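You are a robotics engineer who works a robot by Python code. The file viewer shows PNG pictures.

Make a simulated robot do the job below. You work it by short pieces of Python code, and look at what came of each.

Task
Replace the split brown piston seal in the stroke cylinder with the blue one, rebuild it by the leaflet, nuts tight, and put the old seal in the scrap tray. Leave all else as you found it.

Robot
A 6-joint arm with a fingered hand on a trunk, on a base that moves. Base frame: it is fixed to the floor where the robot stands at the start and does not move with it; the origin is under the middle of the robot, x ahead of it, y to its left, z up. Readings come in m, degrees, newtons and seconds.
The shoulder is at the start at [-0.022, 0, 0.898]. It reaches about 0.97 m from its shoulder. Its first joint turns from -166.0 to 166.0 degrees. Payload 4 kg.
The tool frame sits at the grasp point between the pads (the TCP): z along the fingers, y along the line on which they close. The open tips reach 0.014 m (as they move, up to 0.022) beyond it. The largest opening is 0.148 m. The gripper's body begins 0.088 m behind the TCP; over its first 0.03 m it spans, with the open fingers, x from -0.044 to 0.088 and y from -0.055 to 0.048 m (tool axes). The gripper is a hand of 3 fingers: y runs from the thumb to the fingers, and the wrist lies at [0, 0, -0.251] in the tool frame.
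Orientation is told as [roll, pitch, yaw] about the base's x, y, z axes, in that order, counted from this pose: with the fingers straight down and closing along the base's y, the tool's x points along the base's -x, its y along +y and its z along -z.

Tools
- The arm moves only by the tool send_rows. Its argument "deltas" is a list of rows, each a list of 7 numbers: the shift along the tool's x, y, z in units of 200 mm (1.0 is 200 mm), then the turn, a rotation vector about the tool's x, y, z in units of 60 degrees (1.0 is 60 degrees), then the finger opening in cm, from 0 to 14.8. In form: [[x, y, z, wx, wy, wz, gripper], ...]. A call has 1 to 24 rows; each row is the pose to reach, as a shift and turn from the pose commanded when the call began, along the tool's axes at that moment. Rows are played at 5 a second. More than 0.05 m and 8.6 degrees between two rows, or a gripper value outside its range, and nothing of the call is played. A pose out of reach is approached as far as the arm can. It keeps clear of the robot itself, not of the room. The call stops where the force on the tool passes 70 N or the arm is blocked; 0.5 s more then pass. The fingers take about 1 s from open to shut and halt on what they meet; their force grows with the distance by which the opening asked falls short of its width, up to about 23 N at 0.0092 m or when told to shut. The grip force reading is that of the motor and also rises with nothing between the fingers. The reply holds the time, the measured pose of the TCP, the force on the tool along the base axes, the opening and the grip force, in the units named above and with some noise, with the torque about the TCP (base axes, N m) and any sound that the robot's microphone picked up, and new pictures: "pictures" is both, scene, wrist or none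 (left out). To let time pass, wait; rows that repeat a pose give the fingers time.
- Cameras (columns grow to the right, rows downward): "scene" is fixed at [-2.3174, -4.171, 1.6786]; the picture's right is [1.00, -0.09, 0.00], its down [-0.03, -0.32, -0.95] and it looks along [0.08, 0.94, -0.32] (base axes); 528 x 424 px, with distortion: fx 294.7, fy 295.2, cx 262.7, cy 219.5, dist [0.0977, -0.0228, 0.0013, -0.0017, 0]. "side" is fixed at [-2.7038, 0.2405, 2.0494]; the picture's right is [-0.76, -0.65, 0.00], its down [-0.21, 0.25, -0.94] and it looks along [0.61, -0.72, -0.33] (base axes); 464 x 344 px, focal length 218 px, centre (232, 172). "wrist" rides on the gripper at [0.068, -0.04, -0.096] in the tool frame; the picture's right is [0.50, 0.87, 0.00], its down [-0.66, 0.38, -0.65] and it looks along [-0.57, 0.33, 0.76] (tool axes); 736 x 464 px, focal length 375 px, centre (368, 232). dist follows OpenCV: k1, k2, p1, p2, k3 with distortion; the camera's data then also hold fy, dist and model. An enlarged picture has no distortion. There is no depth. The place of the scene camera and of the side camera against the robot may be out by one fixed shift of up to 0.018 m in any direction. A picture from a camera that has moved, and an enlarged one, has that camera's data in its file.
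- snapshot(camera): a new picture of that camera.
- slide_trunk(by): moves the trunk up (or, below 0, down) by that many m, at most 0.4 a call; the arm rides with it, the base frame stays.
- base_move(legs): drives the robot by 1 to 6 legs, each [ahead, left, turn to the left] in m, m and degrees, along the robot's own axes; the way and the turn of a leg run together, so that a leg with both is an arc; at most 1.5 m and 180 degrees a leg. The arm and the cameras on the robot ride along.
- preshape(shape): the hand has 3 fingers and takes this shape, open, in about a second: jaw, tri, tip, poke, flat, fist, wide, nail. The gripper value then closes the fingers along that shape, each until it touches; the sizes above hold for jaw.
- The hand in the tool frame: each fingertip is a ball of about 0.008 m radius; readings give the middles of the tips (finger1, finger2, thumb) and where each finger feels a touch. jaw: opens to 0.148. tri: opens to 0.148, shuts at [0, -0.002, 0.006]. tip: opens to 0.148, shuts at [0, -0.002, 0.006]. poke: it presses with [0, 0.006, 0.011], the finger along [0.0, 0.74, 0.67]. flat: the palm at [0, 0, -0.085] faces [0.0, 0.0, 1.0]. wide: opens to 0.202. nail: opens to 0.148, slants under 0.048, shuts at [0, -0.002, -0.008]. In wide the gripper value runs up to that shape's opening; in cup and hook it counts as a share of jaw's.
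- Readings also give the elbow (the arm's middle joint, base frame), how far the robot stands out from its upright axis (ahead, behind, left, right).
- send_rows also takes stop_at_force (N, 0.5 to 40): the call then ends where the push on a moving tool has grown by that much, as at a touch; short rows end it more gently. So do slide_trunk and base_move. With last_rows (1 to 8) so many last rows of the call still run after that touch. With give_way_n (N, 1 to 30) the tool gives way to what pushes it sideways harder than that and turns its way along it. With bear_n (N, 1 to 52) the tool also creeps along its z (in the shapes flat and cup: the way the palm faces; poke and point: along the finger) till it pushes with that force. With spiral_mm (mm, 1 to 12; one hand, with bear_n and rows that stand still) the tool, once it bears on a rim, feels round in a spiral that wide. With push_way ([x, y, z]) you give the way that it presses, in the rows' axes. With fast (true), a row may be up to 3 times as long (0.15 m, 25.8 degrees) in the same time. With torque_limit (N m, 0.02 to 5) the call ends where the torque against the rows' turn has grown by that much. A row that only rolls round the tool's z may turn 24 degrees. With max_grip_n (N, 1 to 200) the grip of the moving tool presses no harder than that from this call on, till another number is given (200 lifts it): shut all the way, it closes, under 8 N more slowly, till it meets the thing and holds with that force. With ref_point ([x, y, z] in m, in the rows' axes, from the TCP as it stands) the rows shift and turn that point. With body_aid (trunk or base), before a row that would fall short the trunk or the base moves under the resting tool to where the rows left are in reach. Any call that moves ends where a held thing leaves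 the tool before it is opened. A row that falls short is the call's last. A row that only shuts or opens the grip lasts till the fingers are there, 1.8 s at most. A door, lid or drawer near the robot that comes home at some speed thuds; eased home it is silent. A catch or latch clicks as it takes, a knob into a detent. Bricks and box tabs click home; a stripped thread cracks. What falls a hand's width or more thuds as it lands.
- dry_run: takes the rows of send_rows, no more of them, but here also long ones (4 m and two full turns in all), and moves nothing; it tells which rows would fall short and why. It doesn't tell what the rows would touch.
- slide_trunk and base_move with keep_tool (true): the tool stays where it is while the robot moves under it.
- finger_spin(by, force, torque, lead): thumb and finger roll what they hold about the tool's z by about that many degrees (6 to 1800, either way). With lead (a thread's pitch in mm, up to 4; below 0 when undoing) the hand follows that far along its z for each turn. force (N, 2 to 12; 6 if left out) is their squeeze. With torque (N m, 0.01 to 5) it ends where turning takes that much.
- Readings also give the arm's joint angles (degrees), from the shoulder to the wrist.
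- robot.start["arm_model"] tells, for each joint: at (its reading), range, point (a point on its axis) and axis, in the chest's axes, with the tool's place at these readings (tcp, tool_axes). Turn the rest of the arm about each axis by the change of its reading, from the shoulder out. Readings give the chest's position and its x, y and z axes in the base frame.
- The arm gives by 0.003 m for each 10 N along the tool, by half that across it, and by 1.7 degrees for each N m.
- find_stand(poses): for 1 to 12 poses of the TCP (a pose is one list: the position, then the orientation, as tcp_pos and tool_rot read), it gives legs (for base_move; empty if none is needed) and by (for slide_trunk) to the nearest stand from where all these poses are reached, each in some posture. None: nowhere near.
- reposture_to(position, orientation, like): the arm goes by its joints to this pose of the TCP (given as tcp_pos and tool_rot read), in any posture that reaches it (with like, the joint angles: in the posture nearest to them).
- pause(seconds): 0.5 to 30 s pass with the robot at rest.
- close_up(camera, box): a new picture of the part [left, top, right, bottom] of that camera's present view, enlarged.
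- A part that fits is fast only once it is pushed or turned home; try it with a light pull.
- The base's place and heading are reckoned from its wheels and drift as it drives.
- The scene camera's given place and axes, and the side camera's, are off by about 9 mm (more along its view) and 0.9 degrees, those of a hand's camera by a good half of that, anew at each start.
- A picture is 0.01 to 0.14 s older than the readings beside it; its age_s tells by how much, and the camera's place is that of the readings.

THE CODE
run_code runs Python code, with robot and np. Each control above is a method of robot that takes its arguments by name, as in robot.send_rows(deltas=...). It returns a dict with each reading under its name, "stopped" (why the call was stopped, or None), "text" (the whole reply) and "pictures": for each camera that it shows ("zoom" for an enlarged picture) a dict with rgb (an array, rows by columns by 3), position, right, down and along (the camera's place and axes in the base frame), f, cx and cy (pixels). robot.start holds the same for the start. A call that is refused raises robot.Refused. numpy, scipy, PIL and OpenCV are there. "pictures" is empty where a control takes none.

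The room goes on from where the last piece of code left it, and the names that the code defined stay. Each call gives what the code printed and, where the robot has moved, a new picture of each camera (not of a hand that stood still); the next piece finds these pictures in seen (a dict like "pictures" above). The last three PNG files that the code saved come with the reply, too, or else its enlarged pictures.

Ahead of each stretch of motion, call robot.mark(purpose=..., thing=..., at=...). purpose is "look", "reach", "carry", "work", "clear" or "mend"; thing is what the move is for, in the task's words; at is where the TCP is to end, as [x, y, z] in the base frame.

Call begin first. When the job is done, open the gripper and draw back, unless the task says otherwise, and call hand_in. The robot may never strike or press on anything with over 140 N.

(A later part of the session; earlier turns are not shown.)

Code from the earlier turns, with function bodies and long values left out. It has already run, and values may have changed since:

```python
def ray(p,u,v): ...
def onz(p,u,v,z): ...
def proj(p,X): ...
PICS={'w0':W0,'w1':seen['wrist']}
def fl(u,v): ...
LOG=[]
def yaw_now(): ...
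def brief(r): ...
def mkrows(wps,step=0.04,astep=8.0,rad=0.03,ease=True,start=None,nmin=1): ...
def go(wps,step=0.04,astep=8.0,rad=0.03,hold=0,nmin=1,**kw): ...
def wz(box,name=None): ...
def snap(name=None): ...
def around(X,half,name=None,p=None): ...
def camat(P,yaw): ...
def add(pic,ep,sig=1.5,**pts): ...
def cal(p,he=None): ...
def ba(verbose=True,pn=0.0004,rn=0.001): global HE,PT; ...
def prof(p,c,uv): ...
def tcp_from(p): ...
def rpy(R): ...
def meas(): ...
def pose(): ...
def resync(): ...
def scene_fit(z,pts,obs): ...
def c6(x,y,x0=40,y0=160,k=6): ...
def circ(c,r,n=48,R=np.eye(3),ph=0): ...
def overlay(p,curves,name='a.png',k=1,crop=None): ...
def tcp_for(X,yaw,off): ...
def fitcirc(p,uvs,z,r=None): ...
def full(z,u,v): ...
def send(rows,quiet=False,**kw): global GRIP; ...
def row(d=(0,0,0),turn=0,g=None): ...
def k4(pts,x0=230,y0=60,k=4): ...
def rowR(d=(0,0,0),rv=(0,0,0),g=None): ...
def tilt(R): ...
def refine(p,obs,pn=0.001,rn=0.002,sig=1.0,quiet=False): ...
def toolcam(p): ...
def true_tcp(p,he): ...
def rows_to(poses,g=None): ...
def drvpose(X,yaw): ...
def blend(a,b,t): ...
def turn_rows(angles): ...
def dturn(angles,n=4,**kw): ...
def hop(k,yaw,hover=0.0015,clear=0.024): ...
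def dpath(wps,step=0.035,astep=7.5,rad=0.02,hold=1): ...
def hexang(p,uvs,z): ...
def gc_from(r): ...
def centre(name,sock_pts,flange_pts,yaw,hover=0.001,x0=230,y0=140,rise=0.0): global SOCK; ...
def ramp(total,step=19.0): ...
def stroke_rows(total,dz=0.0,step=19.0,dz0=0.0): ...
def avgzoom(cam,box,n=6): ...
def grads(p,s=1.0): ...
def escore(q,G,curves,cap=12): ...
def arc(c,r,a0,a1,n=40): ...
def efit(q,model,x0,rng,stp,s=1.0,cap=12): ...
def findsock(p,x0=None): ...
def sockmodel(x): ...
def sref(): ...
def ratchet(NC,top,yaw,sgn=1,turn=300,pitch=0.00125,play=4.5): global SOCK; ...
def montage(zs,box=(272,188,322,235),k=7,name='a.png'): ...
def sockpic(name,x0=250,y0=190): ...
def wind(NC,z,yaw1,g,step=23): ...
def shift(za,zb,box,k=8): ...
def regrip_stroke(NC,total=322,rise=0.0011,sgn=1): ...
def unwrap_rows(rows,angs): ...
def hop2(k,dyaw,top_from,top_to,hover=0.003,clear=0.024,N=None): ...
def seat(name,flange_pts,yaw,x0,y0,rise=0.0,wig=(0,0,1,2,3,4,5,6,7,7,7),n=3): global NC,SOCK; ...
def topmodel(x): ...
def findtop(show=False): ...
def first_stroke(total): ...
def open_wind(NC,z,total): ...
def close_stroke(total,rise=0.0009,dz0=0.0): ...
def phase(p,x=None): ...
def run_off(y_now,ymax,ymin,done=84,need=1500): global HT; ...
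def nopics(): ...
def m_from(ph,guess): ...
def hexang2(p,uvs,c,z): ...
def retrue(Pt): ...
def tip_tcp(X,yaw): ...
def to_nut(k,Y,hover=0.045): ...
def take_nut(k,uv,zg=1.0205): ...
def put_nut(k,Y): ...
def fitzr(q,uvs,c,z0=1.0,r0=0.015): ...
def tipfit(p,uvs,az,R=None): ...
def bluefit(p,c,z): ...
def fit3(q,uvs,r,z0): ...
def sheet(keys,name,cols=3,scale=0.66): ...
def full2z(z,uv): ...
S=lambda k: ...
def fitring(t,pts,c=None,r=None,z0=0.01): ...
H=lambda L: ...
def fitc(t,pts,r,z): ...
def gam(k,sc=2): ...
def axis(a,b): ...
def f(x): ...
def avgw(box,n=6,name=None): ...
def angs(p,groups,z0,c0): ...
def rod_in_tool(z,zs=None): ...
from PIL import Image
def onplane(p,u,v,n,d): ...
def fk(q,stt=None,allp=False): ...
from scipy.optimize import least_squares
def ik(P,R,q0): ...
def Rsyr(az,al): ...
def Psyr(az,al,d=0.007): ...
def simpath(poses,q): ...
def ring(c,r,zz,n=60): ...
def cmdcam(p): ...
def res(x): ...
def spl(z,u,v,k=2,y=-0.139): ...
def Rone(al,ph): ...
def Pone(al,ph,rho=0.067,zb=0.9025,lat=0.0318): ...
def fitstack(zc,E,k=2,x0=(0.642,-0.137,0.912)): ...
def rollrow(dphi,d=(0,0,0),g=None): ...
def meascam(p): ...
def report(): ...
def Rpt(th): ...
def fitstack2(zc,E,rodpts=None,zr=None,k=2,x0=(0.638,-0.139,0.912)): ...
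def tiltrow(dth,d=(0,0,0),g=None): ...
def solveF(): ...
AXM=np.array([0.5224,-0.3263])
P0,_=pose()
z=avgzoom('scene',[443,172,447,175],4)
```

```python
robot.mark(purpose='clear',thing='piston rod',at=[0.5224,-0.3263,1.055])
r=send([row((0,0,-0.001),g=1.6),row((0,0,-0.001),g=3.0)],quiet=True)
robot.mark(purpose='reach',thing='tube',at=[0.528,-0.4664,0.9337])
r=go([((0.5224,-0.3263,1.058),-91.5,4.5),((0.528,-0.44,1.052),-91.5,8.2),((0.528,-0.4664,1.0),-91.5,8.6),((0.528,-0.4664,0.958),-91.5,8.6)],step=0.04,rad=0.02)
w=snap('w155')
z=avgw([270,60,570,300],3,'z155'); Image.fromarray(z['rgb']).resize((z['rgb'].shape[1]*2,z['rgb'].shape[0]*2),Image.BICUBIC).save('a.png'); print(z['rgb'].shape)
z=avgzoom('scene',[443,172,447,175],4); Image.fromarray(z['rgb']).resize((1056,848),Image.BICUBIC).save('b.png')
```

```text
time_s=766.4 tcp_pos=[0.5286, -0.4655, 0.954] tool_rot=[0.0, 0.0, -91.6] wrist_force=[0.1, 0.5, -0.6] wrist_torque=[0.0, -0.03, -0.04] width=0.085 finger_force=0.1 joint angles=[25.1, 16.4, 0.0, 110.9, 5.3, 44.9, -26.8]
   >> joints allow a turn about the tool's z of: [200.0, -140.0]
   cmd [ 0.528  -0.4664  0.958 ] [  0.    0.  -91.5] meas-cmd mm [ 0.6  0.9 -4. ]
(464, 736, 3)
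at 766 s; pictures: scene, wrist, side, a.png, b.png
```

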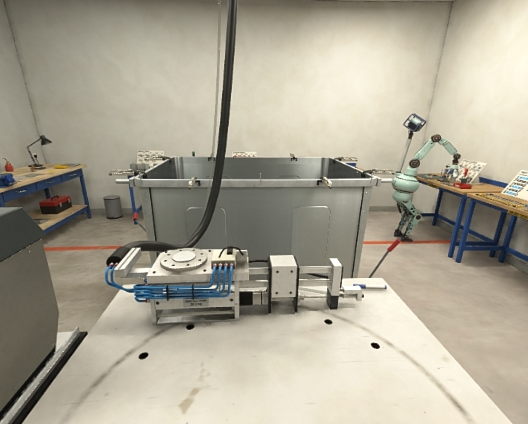

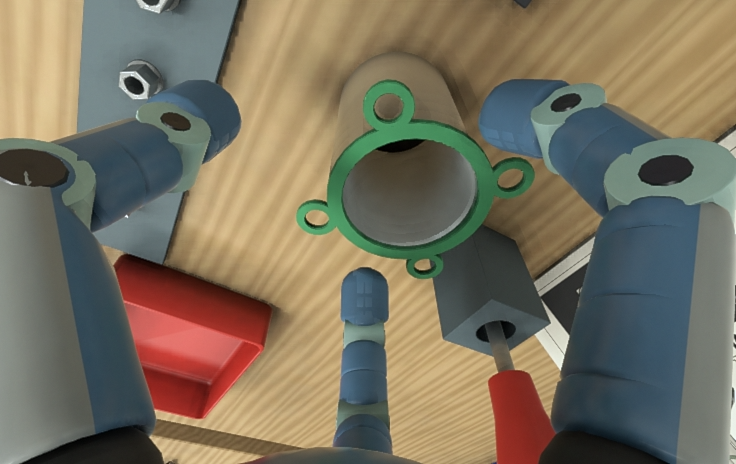

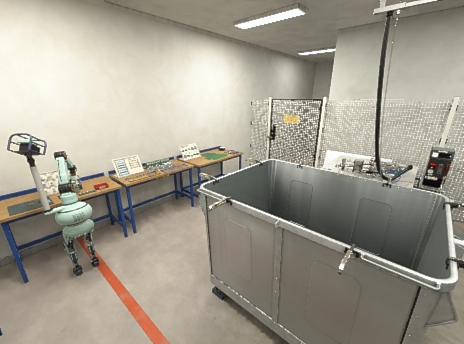

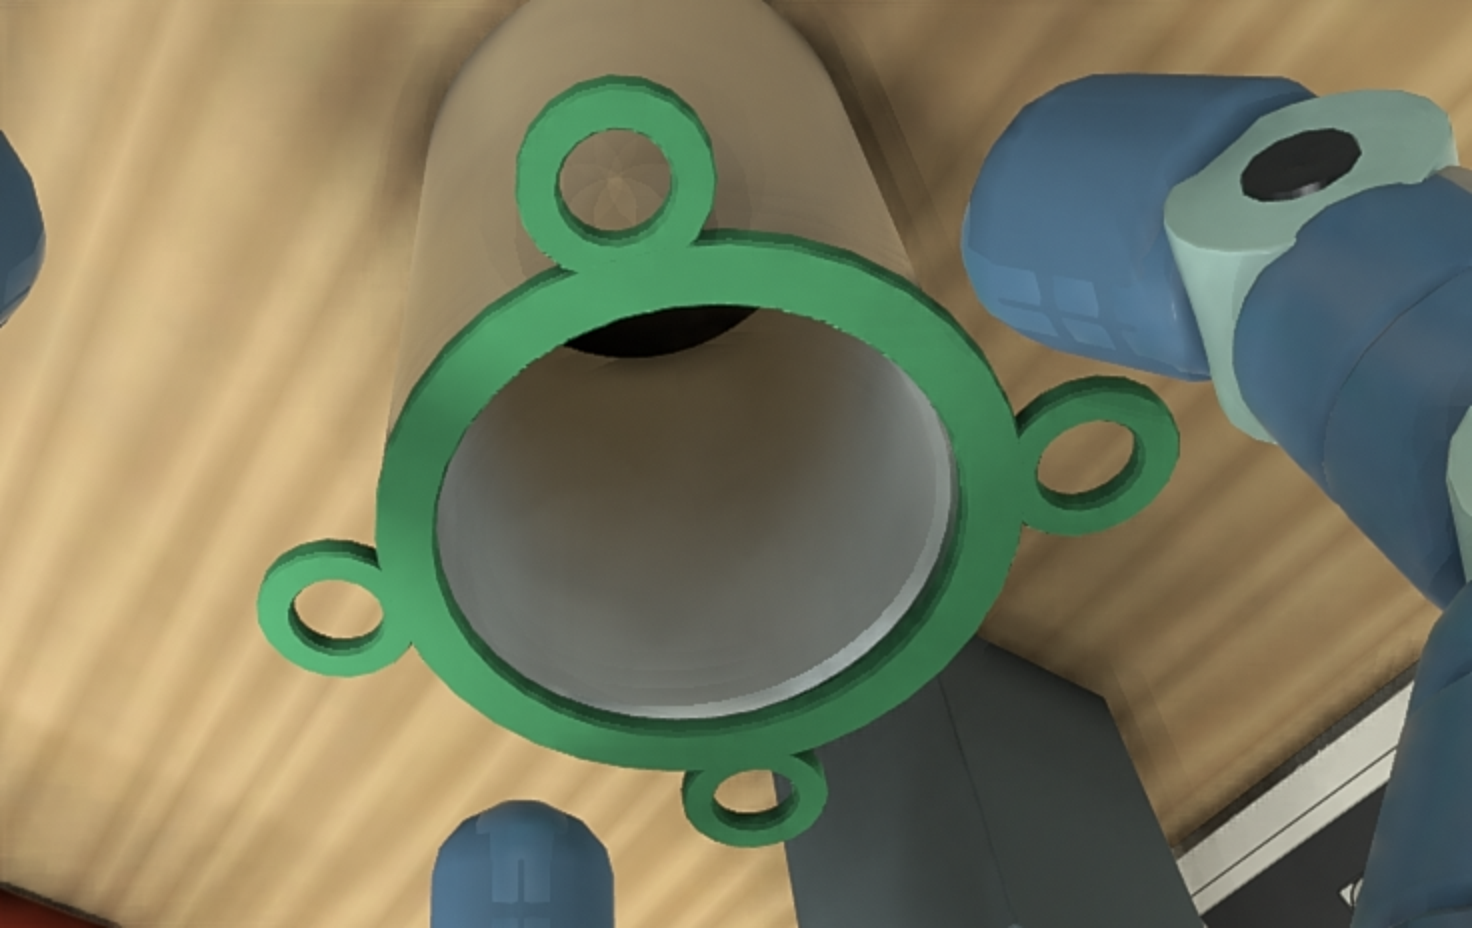

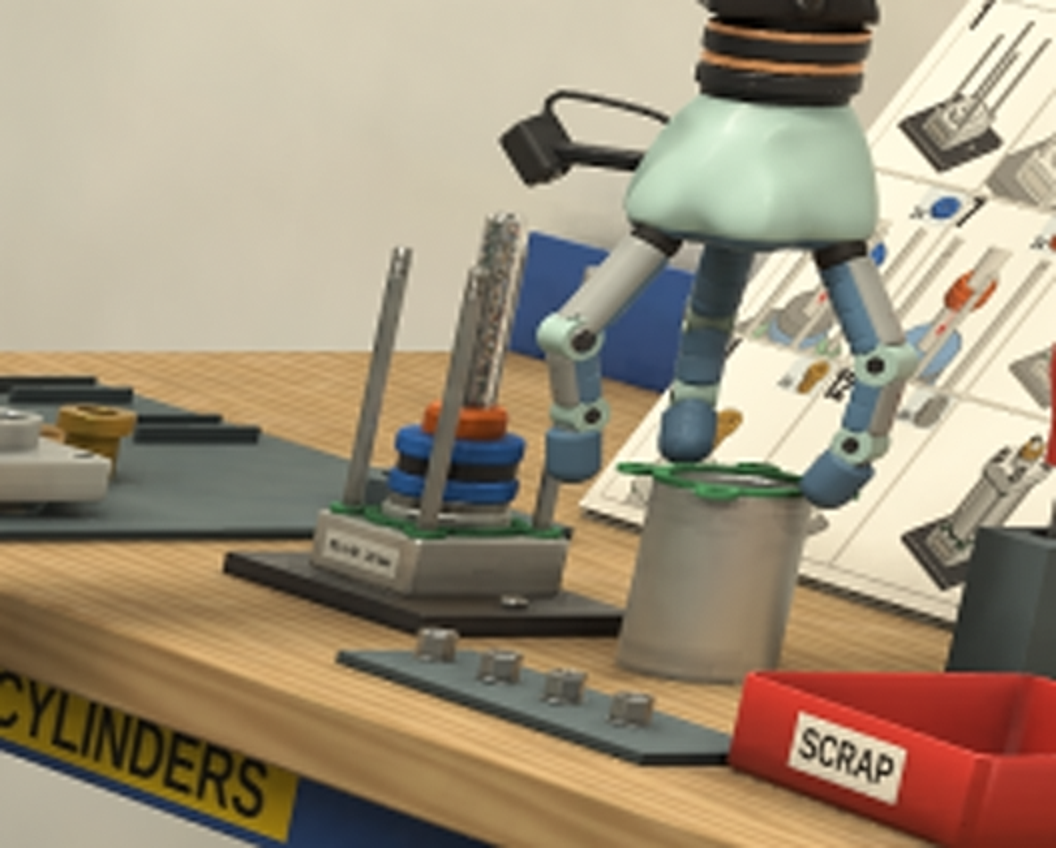

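```python
def fitgasket(zc,eyes,k=2,x0=None,zfix=None):
    """eyes: pixel centres in the order FL(-x,+y), BL(+x,+y), BR(+x,-y), FR(-x,-y)"""
    base=np.array([[-1,1],[1,1],[1,-1],[-1,-1]])*0.026
    def res(x):
        c,s=np.cos(x[3]),np.sin(x[3]); X=np.c_[x[0]+base[:,0]*c-base[:,1]*s,x[1]+base[:,0]*s+base[:,1]*c,np.full(4,x[2] if zfix is None else zfix)]
        return np.concatenate([proj(zc,X[i])-((np.array(e)+.5)/k-.5) for i,e in enumerate(eyes) if e is not None])
    s=least_squares(res,x0,x_scale=[.001,.001,.001,.02]); return s.x[:3],np.degrees(s.x[3]),np.std(s.fun)
def fitcyl(zc,pts,r,x0,k=2):
    def res(x):
        o=[]
        for u,v in pts:
            oo,d=ray(zc,(u+.5)/k-.5,(v+.5)/k-.5); m=np.cross(d,[0,0,1.]); m/=np.linalg.norm(m); o.append((abs((oo[:2]-x)@m[:2])-r)*1000)
        return o
    s=least_squares(res,x0,x_scale=.001); return s.x,np.std(s.fun)
zc=meascam(PICS['z155'])
print(fitgasket(zc,[(616,183),(1093,464),(755,805),(333,615)],x0=[0.547,-0.467,0.937,0]))
print(fitcyl(zc,[(428,150),(410,280),(390,420),(835,85),(875,180),(915,280)],0.029,[0.547,-0.467]))
print(fitcirc(zc,[(u/2,v/2) for u,v in [(560,700),(660,706),(760,690),(850,645),(915,570),(937,490),(925,410)]],0.9335))
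print(meas()[0], [np.round(S_,4) for S_ in [(0.4969,-0.2997),(0.5492,-0.301),(0.5479,-0.3529),(0.496,-0.3517)]], np.degrees(np.arctan2(-0.301+0.2997-0.3529+0.3517,0.5492-0.4969+0.5479-0.496)))
```

```text
(array([ 0.548 , -0.466 ,  0.9378]), np.float64(-2.732669493554808), np.float64(0.6865477636960756))
(array([ 0.5464, -0.4665]), np.float64(0.13495765722895078))
(array([ 0.5452, -0.4668,  0.0263]), 0.0005823082121819145)
[ 0.5286 -0.4655  0.954 ] [array([ 0.4969, -0.2997]), array([ 0.5492, -0.301 ]), array([ 0.5479, -0.3529]), array([ 0.496 , -0.3517])] -1.3743951428980767
at 766 s; pictures: none, as the robot has not moved
```

```python
r=go([((0.5266,-0.4664,0.9345),-92.8,8.4)],step=0.008)
r=send([row(g=7.0),row(g=6.1),row(g=5.3),row(g=5.3)],max_grip_n=14); print(r['fingertips'])
robot.mark(purpose='carry',thing='tube',at=[0.5045,-0.326,0.9735])
r=send([row((0,0,z)) for z in (0.003,0.009,0.018,0.018)]); print(r['fingertips'])
w=snap('w156')
```

```text
time_s=767.6 tcp_pos=[0.5272, -0.4653, 0.9323] tool_rot=[0.0, 0.0, -92.6] wrist_force=[-0.6, -0.6, 0.7] wrist_torque=[-0.03, 0.01, 0.0] width=0.0845 finger_force=0.1 joint angles=[24.9, 18.5, 0.0, 112.0, 5.6, 41.7, -26.1]
   >> joints allow a turn about the tool's z of: [200.0, -140.0]
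   cmd [ 0.5266 -0.4664  0.9345] [  0.    0.  -92.8] meas-cmd mm [ 0.6  1.1 -2.2]
time_s=770.1 tcp_pos=[0.526, -0.4651, 0.9341] tool_rot=[0.0, 0.0, -92.6] wrist_force=[-1.4, 0.2, 0.5] wrist_torque=[0.06, -0.04, -0.02] width=0.0562 finger_force=0.1 joint angles=[25.0, 18.4, 0.0, 112.0, 5.7, 41.7, -26.2]
   >> mean force: [-0.1, -0.14, 0.23] | touch: [[0.0291, 0.0153, 0.0068], [-0.029, 0.0169, 0.0055], -] | joints allow a turn about the tool's z of: [200.0, -140.0]
   cmd [ 0.5266 -0.4664  0.9345] [  0.    0.  -92.8] meas-cmd mm [-0.6  1.3 -0.4]
[[0.0352, 0.016, 0.007], [-0.035, 0.0176, 0.0063], [-0.0003, -0.0345, 0.0065]]
time_s=771.4 tcp_pos=[0.5267, -0.4647, 0.9513] tool_rot=[-0.1, 0.0, -92.6] wrist_force=[0.0, 0.0, -1.9] wrist_torque=[0.0, 0.02, 0.02] width=0.0575 finger_force=0.0 joint angles=[25.1, 16.7, 0.0, 111.3, 5.3, 44.1, -25.8]
   >> touch: [[0.0284, 0.0194, 0.0054], [-0.0289, 0.0191, 0.0068], -] | joints allow a turn about the tool's z of: [190.0, -140.0]
   cmd [ 0.5266 -0.4664  0.9525] [  0.    0.  -92.8] meas-cmd mm [ 0.1  1.7 -1.2]
[[0.0343, 0.0192, 0.0056], [-0.0345, 0.0199, 0.0067], [-0.0003, -0.0345, 0.0065]]
at 771 s; pictures: scene, wrist, side
```

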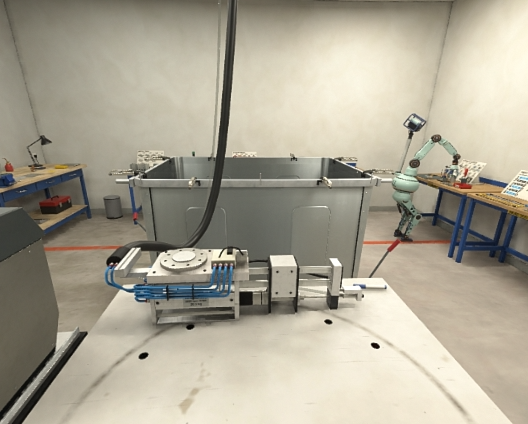

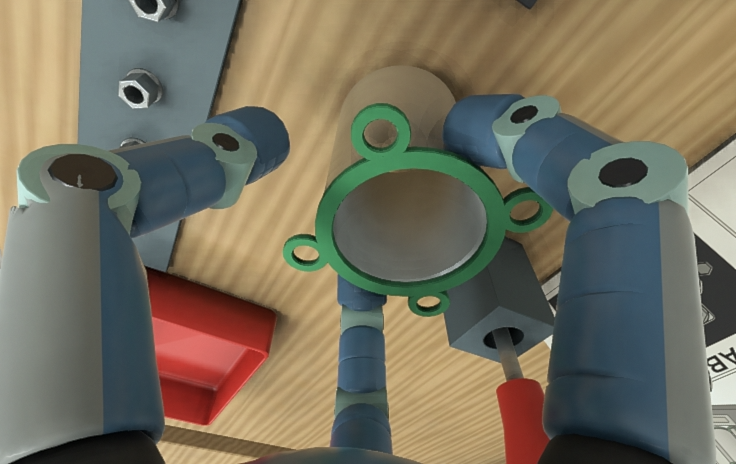

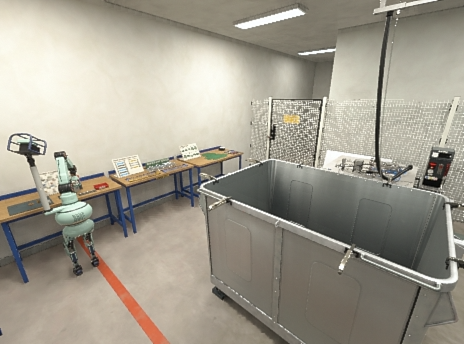

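```python
P0,_=pose()
r=go([((P0[0],P0[1],1.06),-92.3,None),((0.52,-0.435,1.128),-91.8,None),((0.503,-0.3262,1.128),-91.5,None),((0.503,-0.3262,1.098),-91.5,None)],step=0.035,rad=0.025)
print(r['fingertips'])
w=snap('w157')
z=avgw([240,20,600,330],3,'z157'); Image.fromarray(z['rgb']).resize((z['rgb'].shape[1]*2,z['rgb'].shape[0]*2),Image.BICUBIC).save('a.png'); print(z['rgb'].shape)
z=avgzoom('scene',[443,166,447,169],4); PICS['s157']=z; Image.fromarray(z['rgb']).resize((1056,848),Image.BICUBIC).save('b.png')
```

```text
time_s=774.2 tcp_pos=[0.5023, -0.3249, 1.0964] tool_rot=[0.0, 0.0, -91.3] wrist_force=[-1.0, -0.5, -1.5] wrist_torque=[0.02, 0.03, 0.01] width=0.0562 finger_force=0.1 joint angles=[7.5, -3.4, 0.0, 111.4, 1.3, 63.3, -6.5]
   >> touch: [[0.0288, 0.0181, 0.0056], [-0.0287, 0.0175, 0.006], -] | joints allow a turn about the tool's z of: [170.0, -160.0]
   cmd [ 0.503  -0.3262  1.098 ] [  0.    0.  -91.5] meas-cmd mm [-0.7  1.3 -1.6]
[[0.0339, 0.0186, 0.0059], [-0.0333, 0.0166, 0.0064], [-0.0003, -0.0345, 0.0065]]
(464, 736, 3)
at 774 s; pictures: scene, wrist, side, a.png, b.png
```

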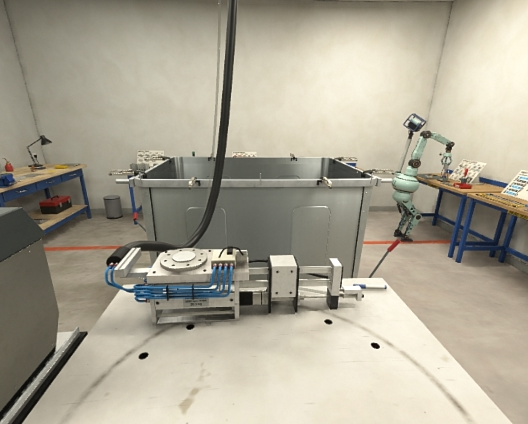

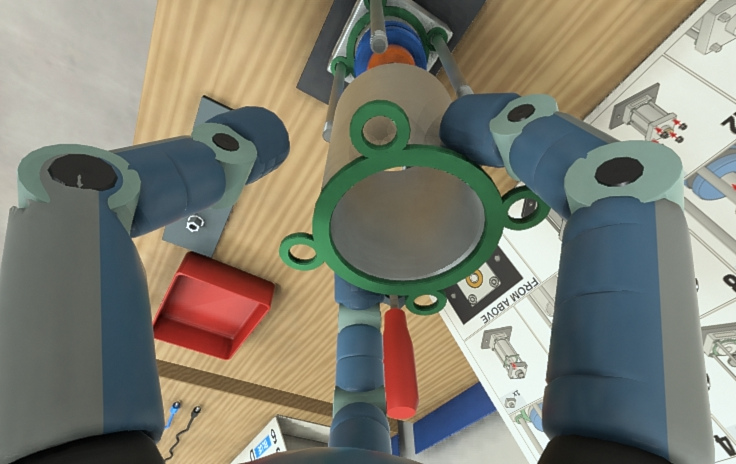

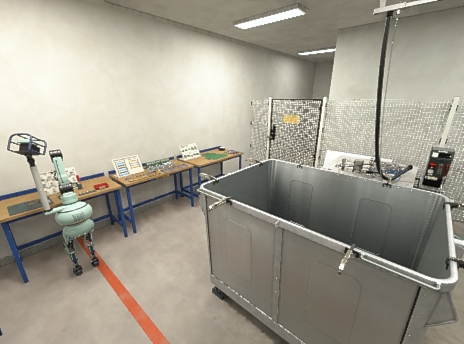

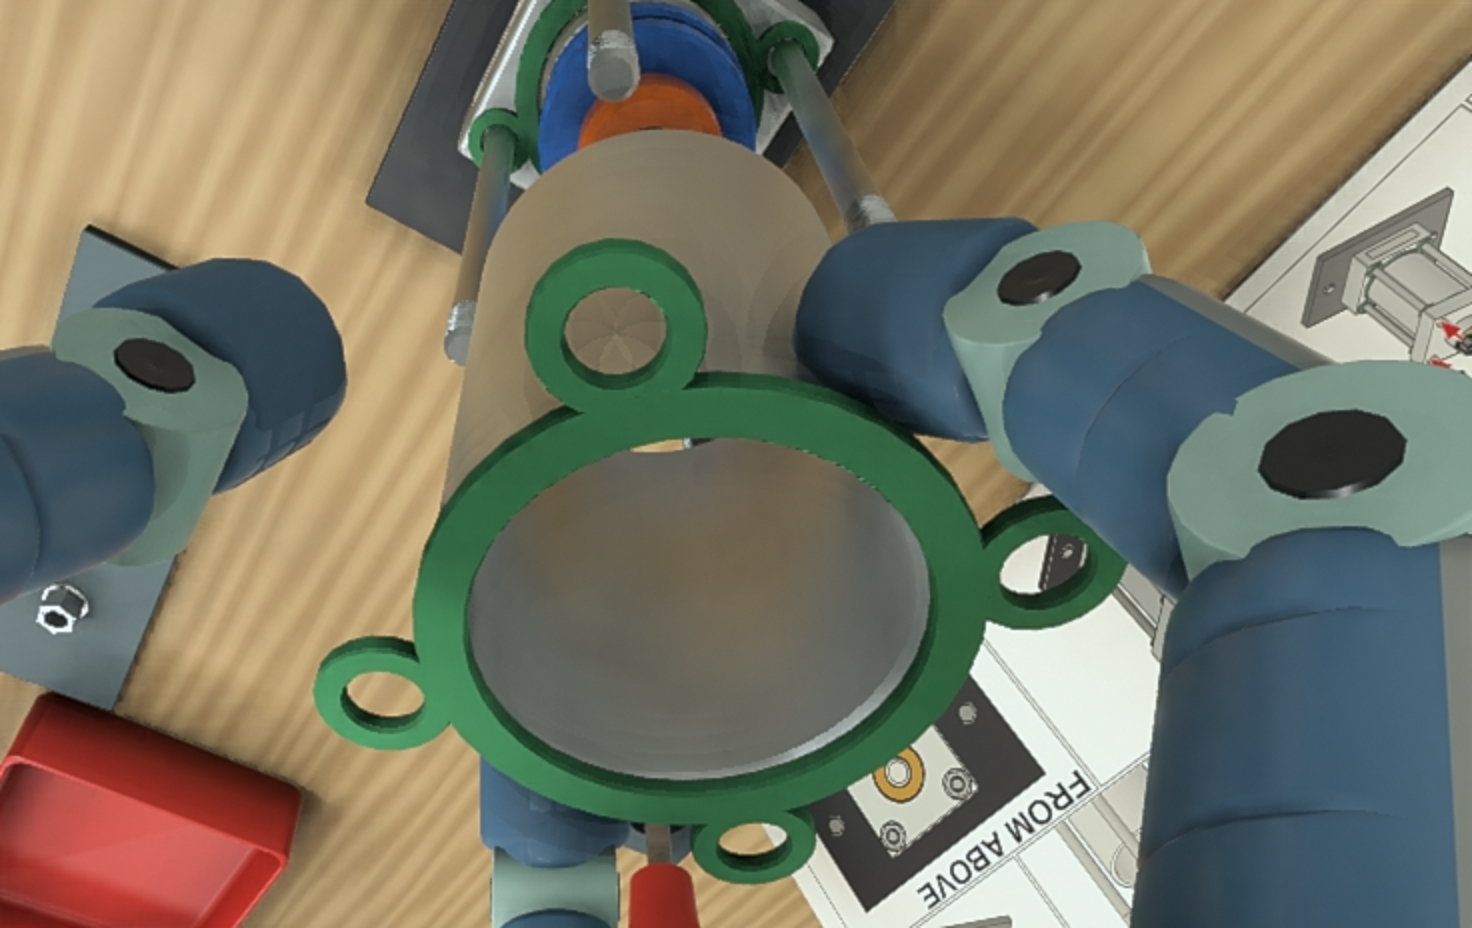

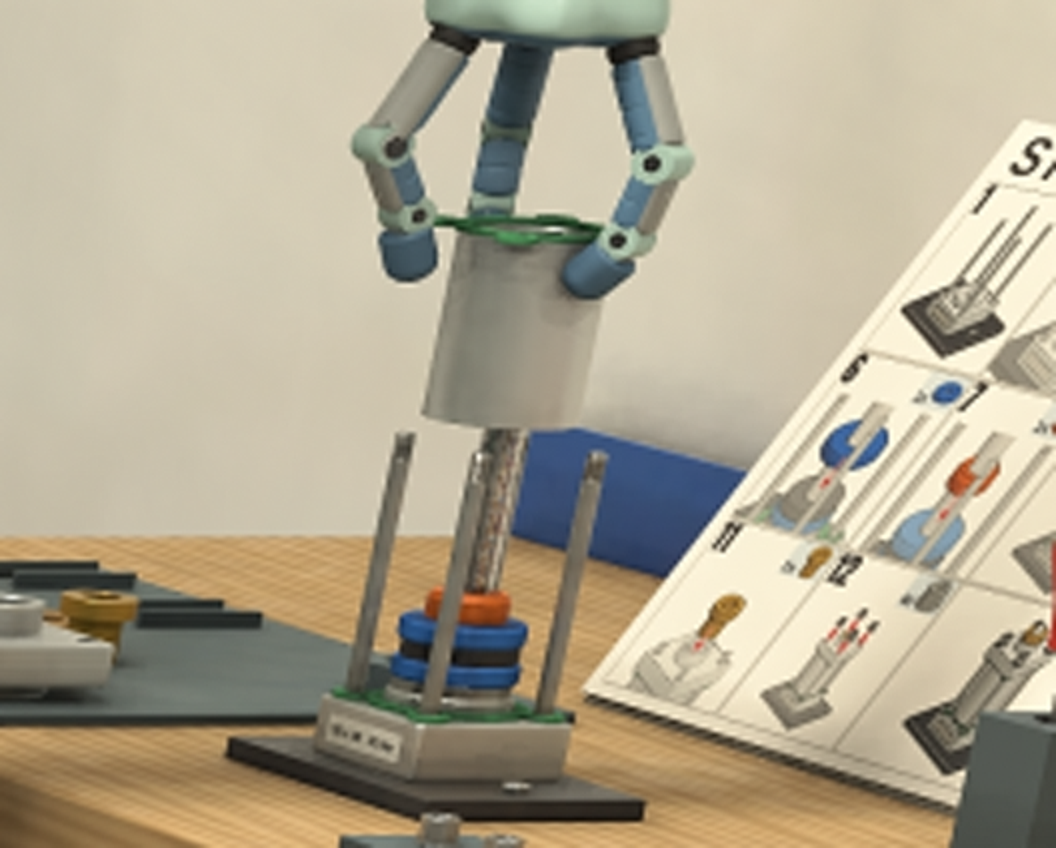

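```python
zc=meascam(PICS['z157']); P,R=meas()
g,gy,e=fitgasket(zc,[(616,334),(1043,565),(752,843),(385,693)],x0=[0.522,-0.326,1.10,0]); print('gasket',g.round(4),gy,e)
pts=[(u/2,v/2) for u,v in [(500,225),(530,185),(580,148),(660,130),(740,145),(800,188),(825,230)]]
print('tube bottom',fitcirc(zc,pts,g[2]-0.0805),fitcirc(zc,pts,g[2]-0.0805,0.029))
print('stud FL',onz(zc,612/2,75/2,1.0073).round(4),'lower eyes',fitgasket(zc,[None,(788,52),None,(497,137)],x0=[0.522,-0.326,0.8965,0],zfix=0.8965))
pts=[(u/2,v/2) for u,v in [(541,140),(552,85),(580,45),(655,20),(710,40),(745,85),(756,140)]]
print('seal',fitcirc(zc,pts,0.9252,0.0243))
```

```text
gasket [ 0.5186 -0.3253  1.0993] -1.6101998978775873 0.9062415348147699
tube bottom (array([ 0.5188, -0.3262,  0.0294]), 0.00015824723446253644) (array([ 0.5186, -0.3258]), 0.00021432017693944275)
stud FL [ 0.4959 -0.3002  1.0073] lower eyes (array([ 0.5198, -0.3251,  0.896 ]), np.float64(-1.2070599993954856), np.float64(0.09510213924435931))
seal (array([ 0.5214, -0.3259]), 0.000536076120112465)
at 774 s; pictures: none, as the robot has not moved
```

```python
r=send([row((0.0026,-0.0007,-0.003)),row((0.0026,-0.0007,-0.014)),row((0.0026,-0.0007,-0.032)),row((0.0026,-0.0007,-0.055)),row((0.0026,-0.0007,-0.073)),row((0.0026,-0.0007,-0.081))])
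print(r['fingertips'])
z=avgw([240,20,600,330],3,'z158'); Image.fromarray(z['rgb']).resize((z['rgb'].shape[1]*2,z['rgb'].shape[0]*2),Image.BICUBIC).save('a.png')
z=avgzoom('scene',[443,170,447,173],4); PICS['s158']=z; Image.fromarray(z['rgb']).resize((1056,848),Image.BICUBIC).save('b.png')
```

```text
time_s=776.0 tcp_pos=[0.5066, -0.3266, 1.0155] tool_rot=[0.0, 0.1, -91.3] wrist_force=[-0.2, -0.1, -1.3] wrist_torque=[-0.01, 0.03, 0.04] width=0.0563 finger_force=0.1 joint angles=[7.4, 2.8, 0.0, 118.4, 1.6, 50.1, -6.8]
   >> touch: [[0.0287, 0.0173, 0.0062], [-0.0292, 0.0181, 0.0063], -] | joints allow a turn about the tool's z of: [180.0, -160.0]
   cmd [ 0.5056 -0.3269  1.017 ] [  0.    0.  -91.5] meas-cmd mm [ 1.   0.3 -1.5]
[[0.0339, 0.0186, 0.0059], [-0.0326, 0.0179, 0.0067], [-0.0003, -0.0345, 0.0065]]
at 776 s; pictures: scene, wrist, side, a.png, b.png
```

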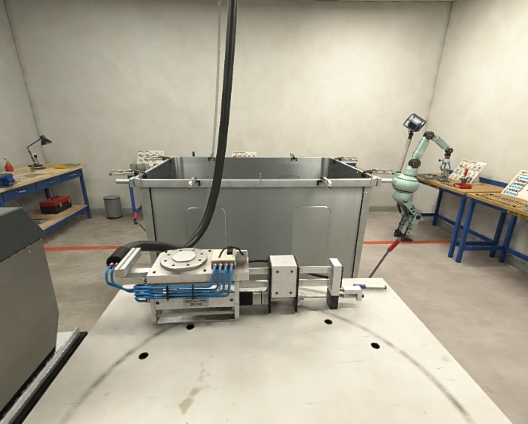

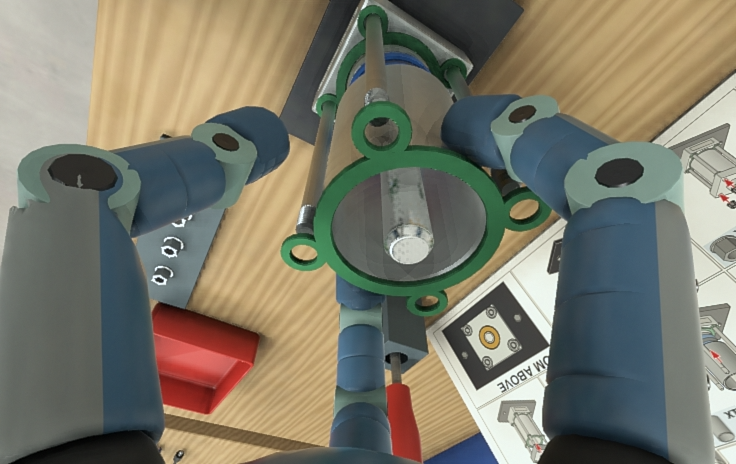

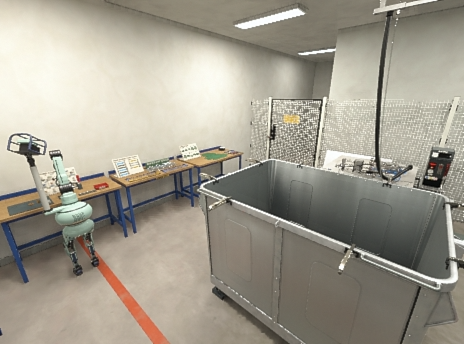

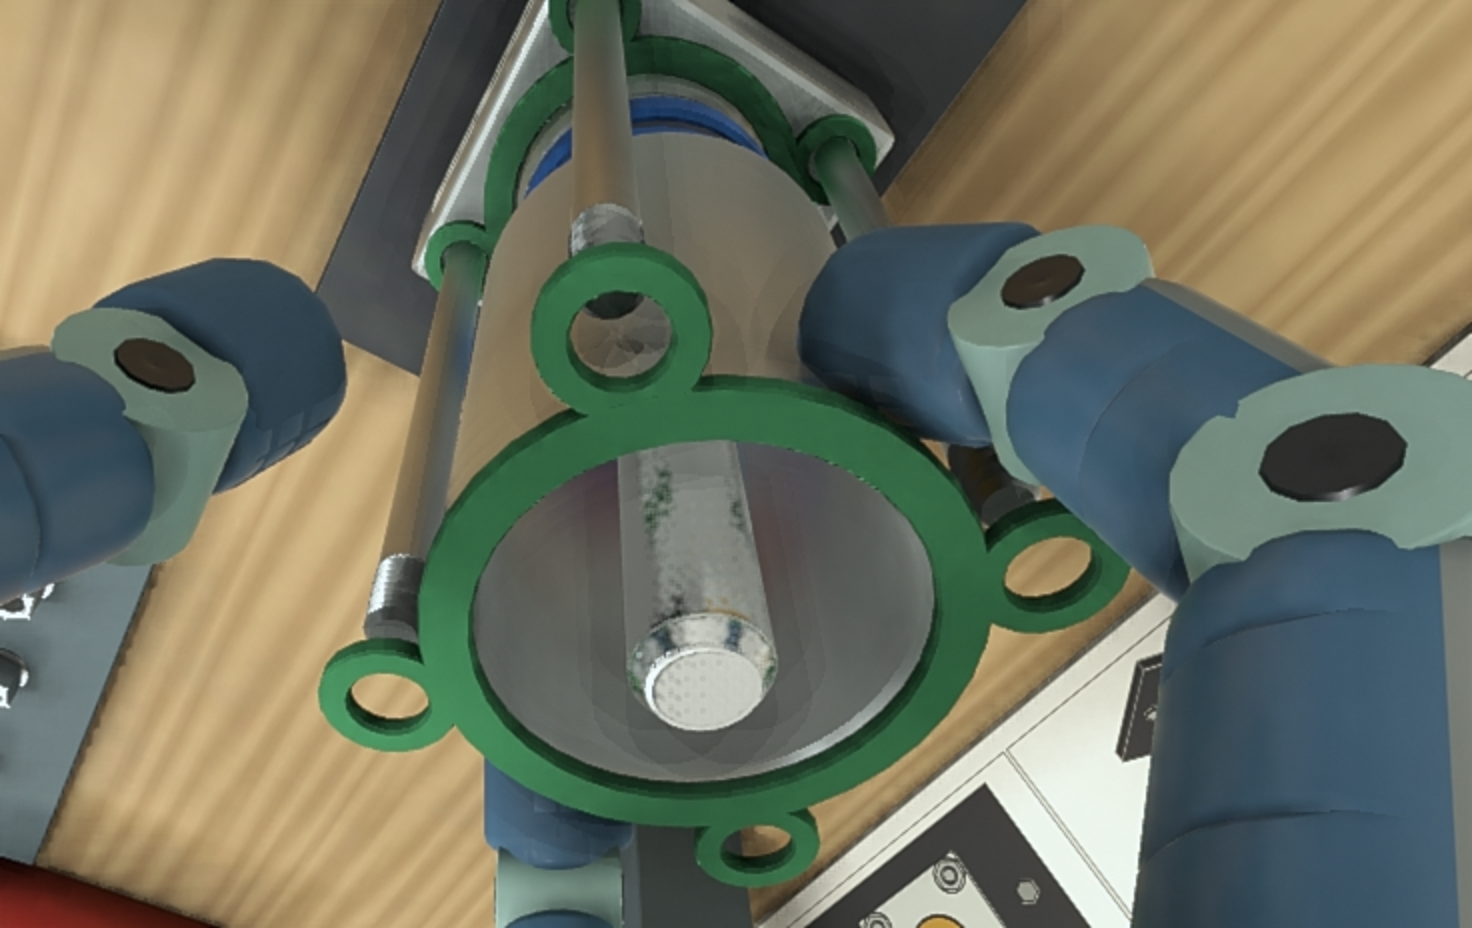

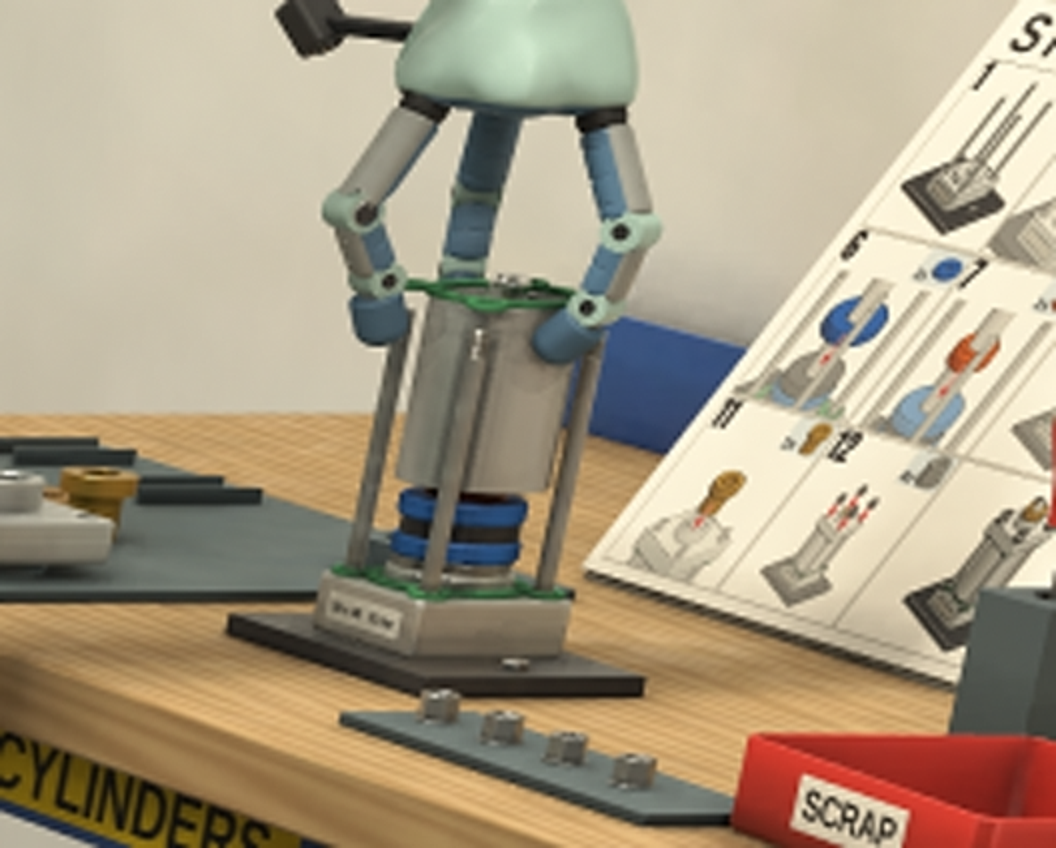

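```python
zc=meascam(PICS['z158']); P,R=meas()
g,gy,e=fitgasket(zc,[(622,338),(1048,570),(756,847),(390,697)],x0=[0.522,-0.326,1.02,0]); print('gasket',g.round(4),gy,e)
pts=[(u/2,v/2) for u,v in [(505,228),(535,188),(572,158),(665,132),(745,148),(800,186),(830,232)]]
print('tube bottom',fitcirc(zc,pts,g[2]-0.0805,0.029))
print('rod top',onz(zc,706/2,688/2,1.0274).round(4),fitcirc(zc,[(u/2,v/2) for u,v in [(652,690),(670,660),(710,650),(750,662),(762,685),(745,718),(700,729),(665,717)]],1.0274))
print('stud FL',onz(zc,611/2,286/2,1.0073).round(4),'FR',onz(zc,389/2,640/2,1.0073).round(4),'lower eyes',fitgasket(zc,[(596,12),(836,152),None,(460,258)],x0=[0.522,-0.326,0.8965,0],zfix=0.8965))
pts=[(u/2,v/2) for u,v in [(528,192),(545,155),(570,132),(640,97),(690,100),(735,122),(765,155)]]
print('lower seal bottom edge',fitcirc(zc,pts,0.9094,0.0243))
c=[0.5225,-0.3263]
SS=[(0.4969,-0.2997),(0.5492,-0.301),(0.5479,-0.3529),(0.496,-0.3517)]
overlay(zc,[ring(s_,0.004,1.005) for s_ in SS]+[ring(c,0.006,1.0274),ring(c,0.0243,0.9094)],'a.png',k=2)
```

```text
gasket [ 0.5236 -0.3271  1.0187] -1.6662308519215798 0.9601147436130661
tube bottom (array([ 0.5237, -0.3273]), 0.00016211983828704965)
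rod top [ 0.523  -0.3266  1.0274] (array([ 0.5233, -0.3269,  0.0058]), 0.00016819441339253026)
stud FL [ 0.4977 -0.3009  1.0073] FR [ 0.496  -0.3537  1.0073] lower eyes (array([ 0.5216, -0.3263,  0.8944]), np.float64(-0.8042353828126094), np.float64(2.3880221722369135))
lower seal bottom edge (array([ 0.5228, -0.3261]), 0.00029699469019844535)
at 776 s; pictures: a.png
```

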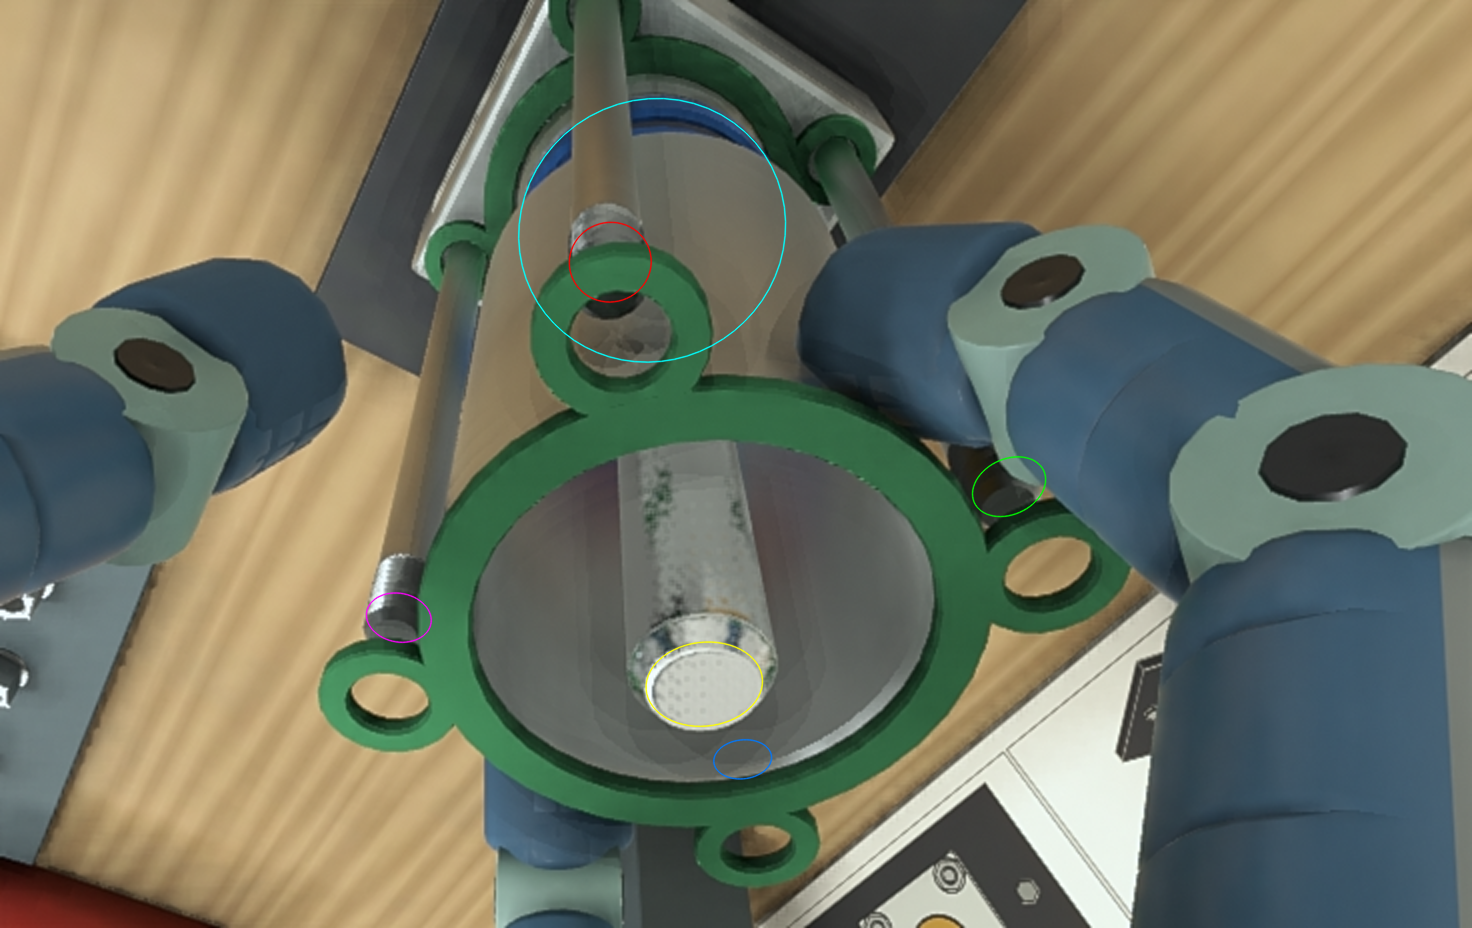

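```python
r=send([row((-0.0005,0.0004,-0.004*i)) for i in range(1,13)],stop_at_force=3)
print(r['fingertips'])
z=avgw([240,20,600,330],3,'z159'); Image.fromarray(z['rgb']).save('a.png')
z=avgzoom('scene',[443,171,447,174],4); PICS['s159']=z; Image.fromarray(z['rgb']).resize((1056,848),Image.BICUBIC).save('b.png')
```

```text
time_s=779.0 tcp_pos=[0.504, -0.3253, 0.9733] tool_rot=[0.1, 0.1, -91.3] wrist_force=[-0.7, -0.5, 1.3] wrist_torque=[0.0, -0.01, 0.01] width=0.0568 finger_force=0.1 joint angles=[7.2, 6.7, 0.0, 121.5, 1.8, 42.9, -6.9]
   >> touch: [[0.0286, 0.019, 0.0066], [-0.0287, 0.0197, 0.0057], -] | joints allow a turn about the tool's z of: [180.0, -160.0] | stopped in row 12: the force on the tool changed by as much as was asked; the commanded pose now lies on the row's line, as far along as the tool got
   STOPPED stopped in row 12: the force on the tool changed by as much as was asked; the commanded pose now lies on the row's line, as far along as the tool got
   cmd [ 0.5051 -0.3265  0.9732] [  0.    0.  -91.5] meas-cmd mm [-1.1  1.2  0.1]
[[0.0327, 0.0186, 0.0065], [-0.0333, 0.0205, 0.0055], [-0.0003, -0.0345, 0.0065]]
at 779 s; pictures: scene, wrist, side, a.png, b.png
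```

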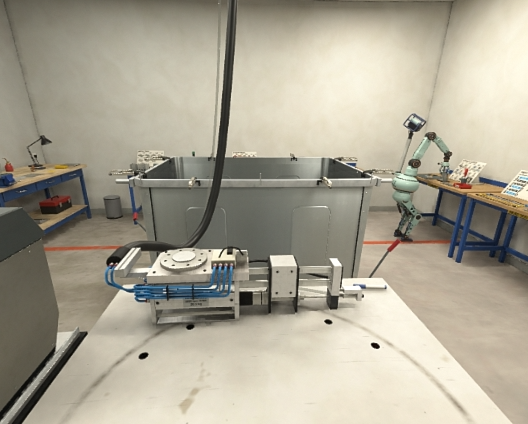

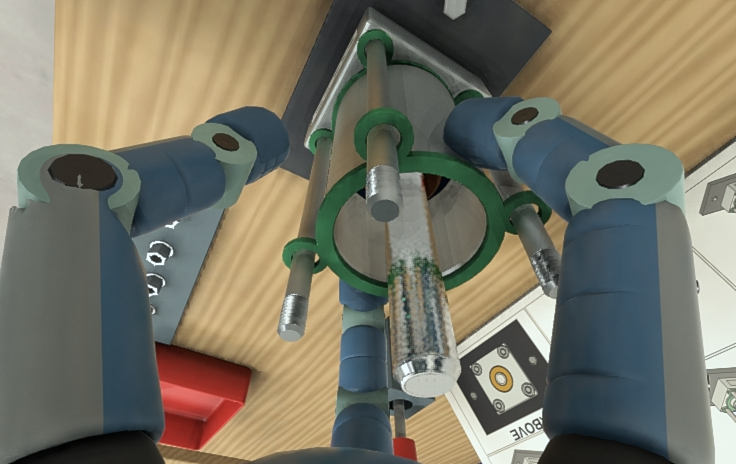

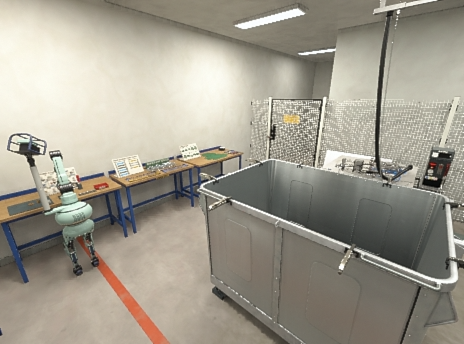

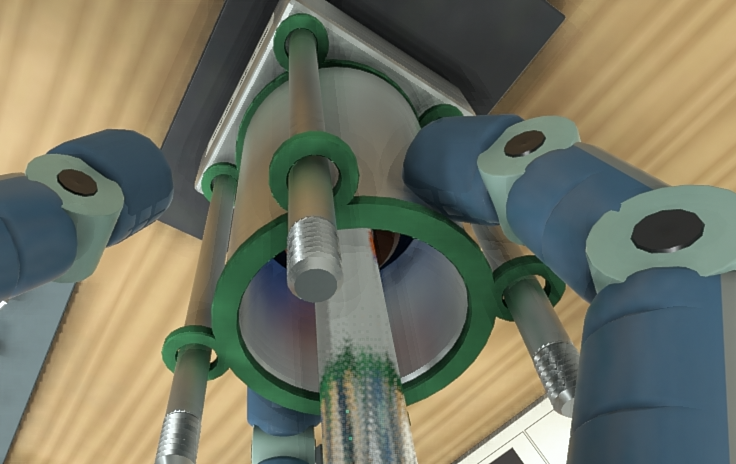

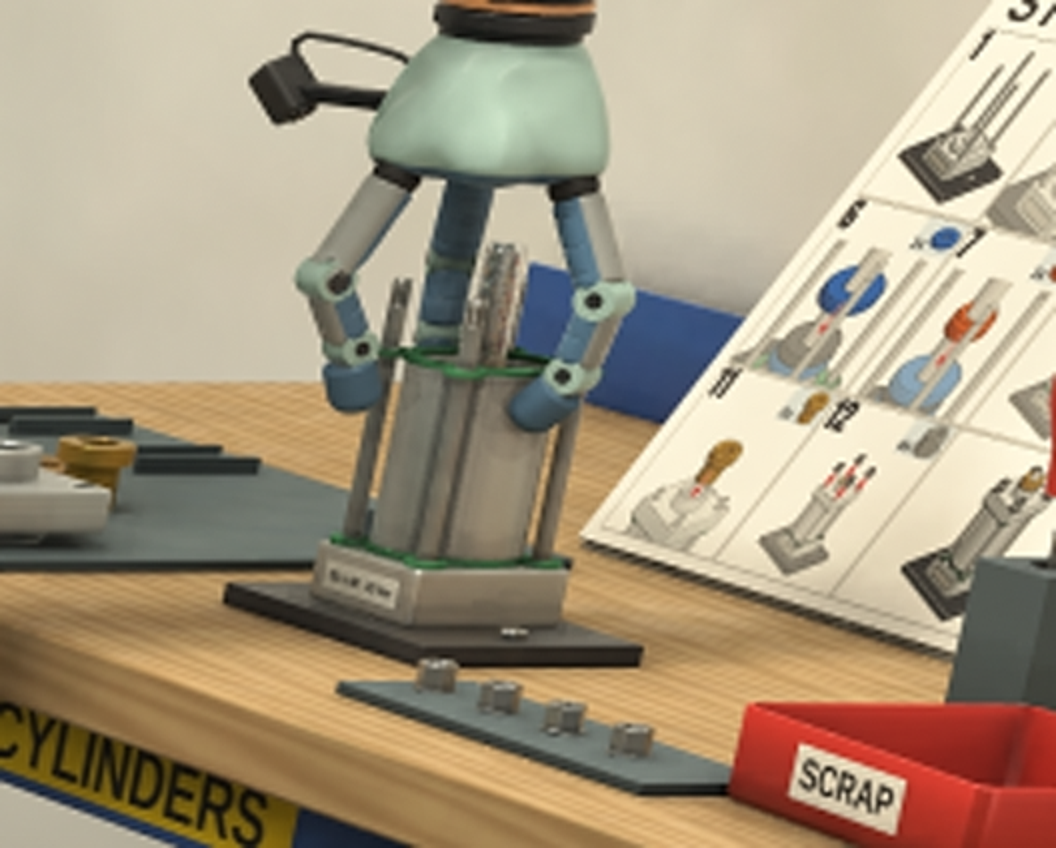

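```python
robot.mark(purpose='clear',thing='tube',at=[0.505,-0.3265,1.055])
r=send([row((0,0,0.0003),g=6.6),row((0,0,0.0003),g=8.6)],quiet=True,max_grip_n=200)
w=snap('w160')
robot.mark(purpose='reach',thing='cap',at=[0.4428,-0.1259,0.8857])
r=go([((0.505,-0.3265,1.052),-91.5,8.6),((0.47,-0.22,1.045),-91.5,9.6),((0.4435,-0.1259,0.97),-91.5,9.8),((0.4435,-0.1259,0.925),-91.5,9.8)],step=0.04,rad=0.025)
w=snap('w161')
sheet(['w69','w160','w47','cap_held','cap_down','cap_free'],'a.png')
for i in range(174,181): print(i,LOG[i]['tcp_pos'],LOG[i]['tool_rot'],LOG[i]['fingertips'],LOG[i].get('touch'))
```

```text
time_s=784.9 tcp_pos=[0.443, -0.1246, 0.9244] tool_rot=[0.0, 0.0, -91.3] wrist_force=[0.3, -0.3, 0.2] wrist_torque=[0.02, 0.02, 0.02] width=0.0966 finger_force=0.0 joint angles=[-25.7, 9.8, 0.0, 129.2, -7.0, 33.2, 32.8]
   >> joints allow a turn about the tool's z of: [140.0, -200.0]
   cmd [ 0.4435 -0.1259  0.925 ] [  0.    0.  -91.5] meas-cmd mm [-0.5  1.3 -0.6]
174 [0.5228, -0.3267, 0.9948] [-0.3, 0.1, -91.4] [[0.0485, 0.0274, 0.0066], [-0.0489, 0.0279, 0.0058], [-0.0004, -0.0569, 0.006]] None
175 [0.5231, -0.3268, 0.9948] [-0.2, 0.1, -91.4] [[0.0398, 0.0226, 0.0062], [-0.0399, 0.0212, 0.0061], [-0.0005, -0.041, 0.0045]] [[0.035, 0.022, 0.0058], [-0.0355, 0.0209, 0.0058], [-0.0004, -0.0362, 0.0046]]
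176 [0.5234, -0.3267, 1.0628] [-0.2, 0.1, -91.4] [[0.0398, 0.0226, 0.0062], [-0.0399, 0.0212, 0.0061], [-0.0005, -0.041, 0.0045]] [[0.0352, 0.0216, 0.0063], [-0.0356, 0.0209, 0.0058], [0.0003, -0.036, 0.0054]]
177 [0.4437, -0.1252, 0.8915] [-0.3, 0.1, -91.4] [[0.0398, 0.0226, 0.0062], [-0.0399, 0.022, 0.0063], [0.0003, -0.0411, 0.0052]] [[0.0353, 0.0225, 0.0058], [-0.035, 0.0223, 0.006], [-0.0002, -0.0351, 0.005]]
178 [0.4423, -0.1253, 0.8865] [-0.2, 0.1, -91.4] [[0.0398, 0.023, 0.0053], [-0.0399, 0.022, 0.0063], [0.0003, -0.0411, 0.0052]] [[0.0351, 0.0228, 0.0062], [-0.0349, 0.0223, 0.0056], [-0.0006, -0.0352, 0.0053]]
179 [0.4423, -0.1253, 0.8864] [-0.3, 0.1, -91.4] [[0.0398, 0.023, 0.0053], [-0.0399, 0.022, 0.0063], [0.0003, -0.0411, 0.0052]] [[0.0349, 0.0231, 0.006], [-0.0352, 0.0222, 0.0056], [0.0002, -0.0333, 0.0049]]
180 [0.4428, -0.1259, 0.8857] [-0.2, 0.1, -91.4] [[0.0489, 0.0281, 0.0059], [-0.0498, 0.028, 0.0061], [0.0002, -0.056, 0.0062]] None
at 785 s; pictures: scene, wrist, side, a.png
```

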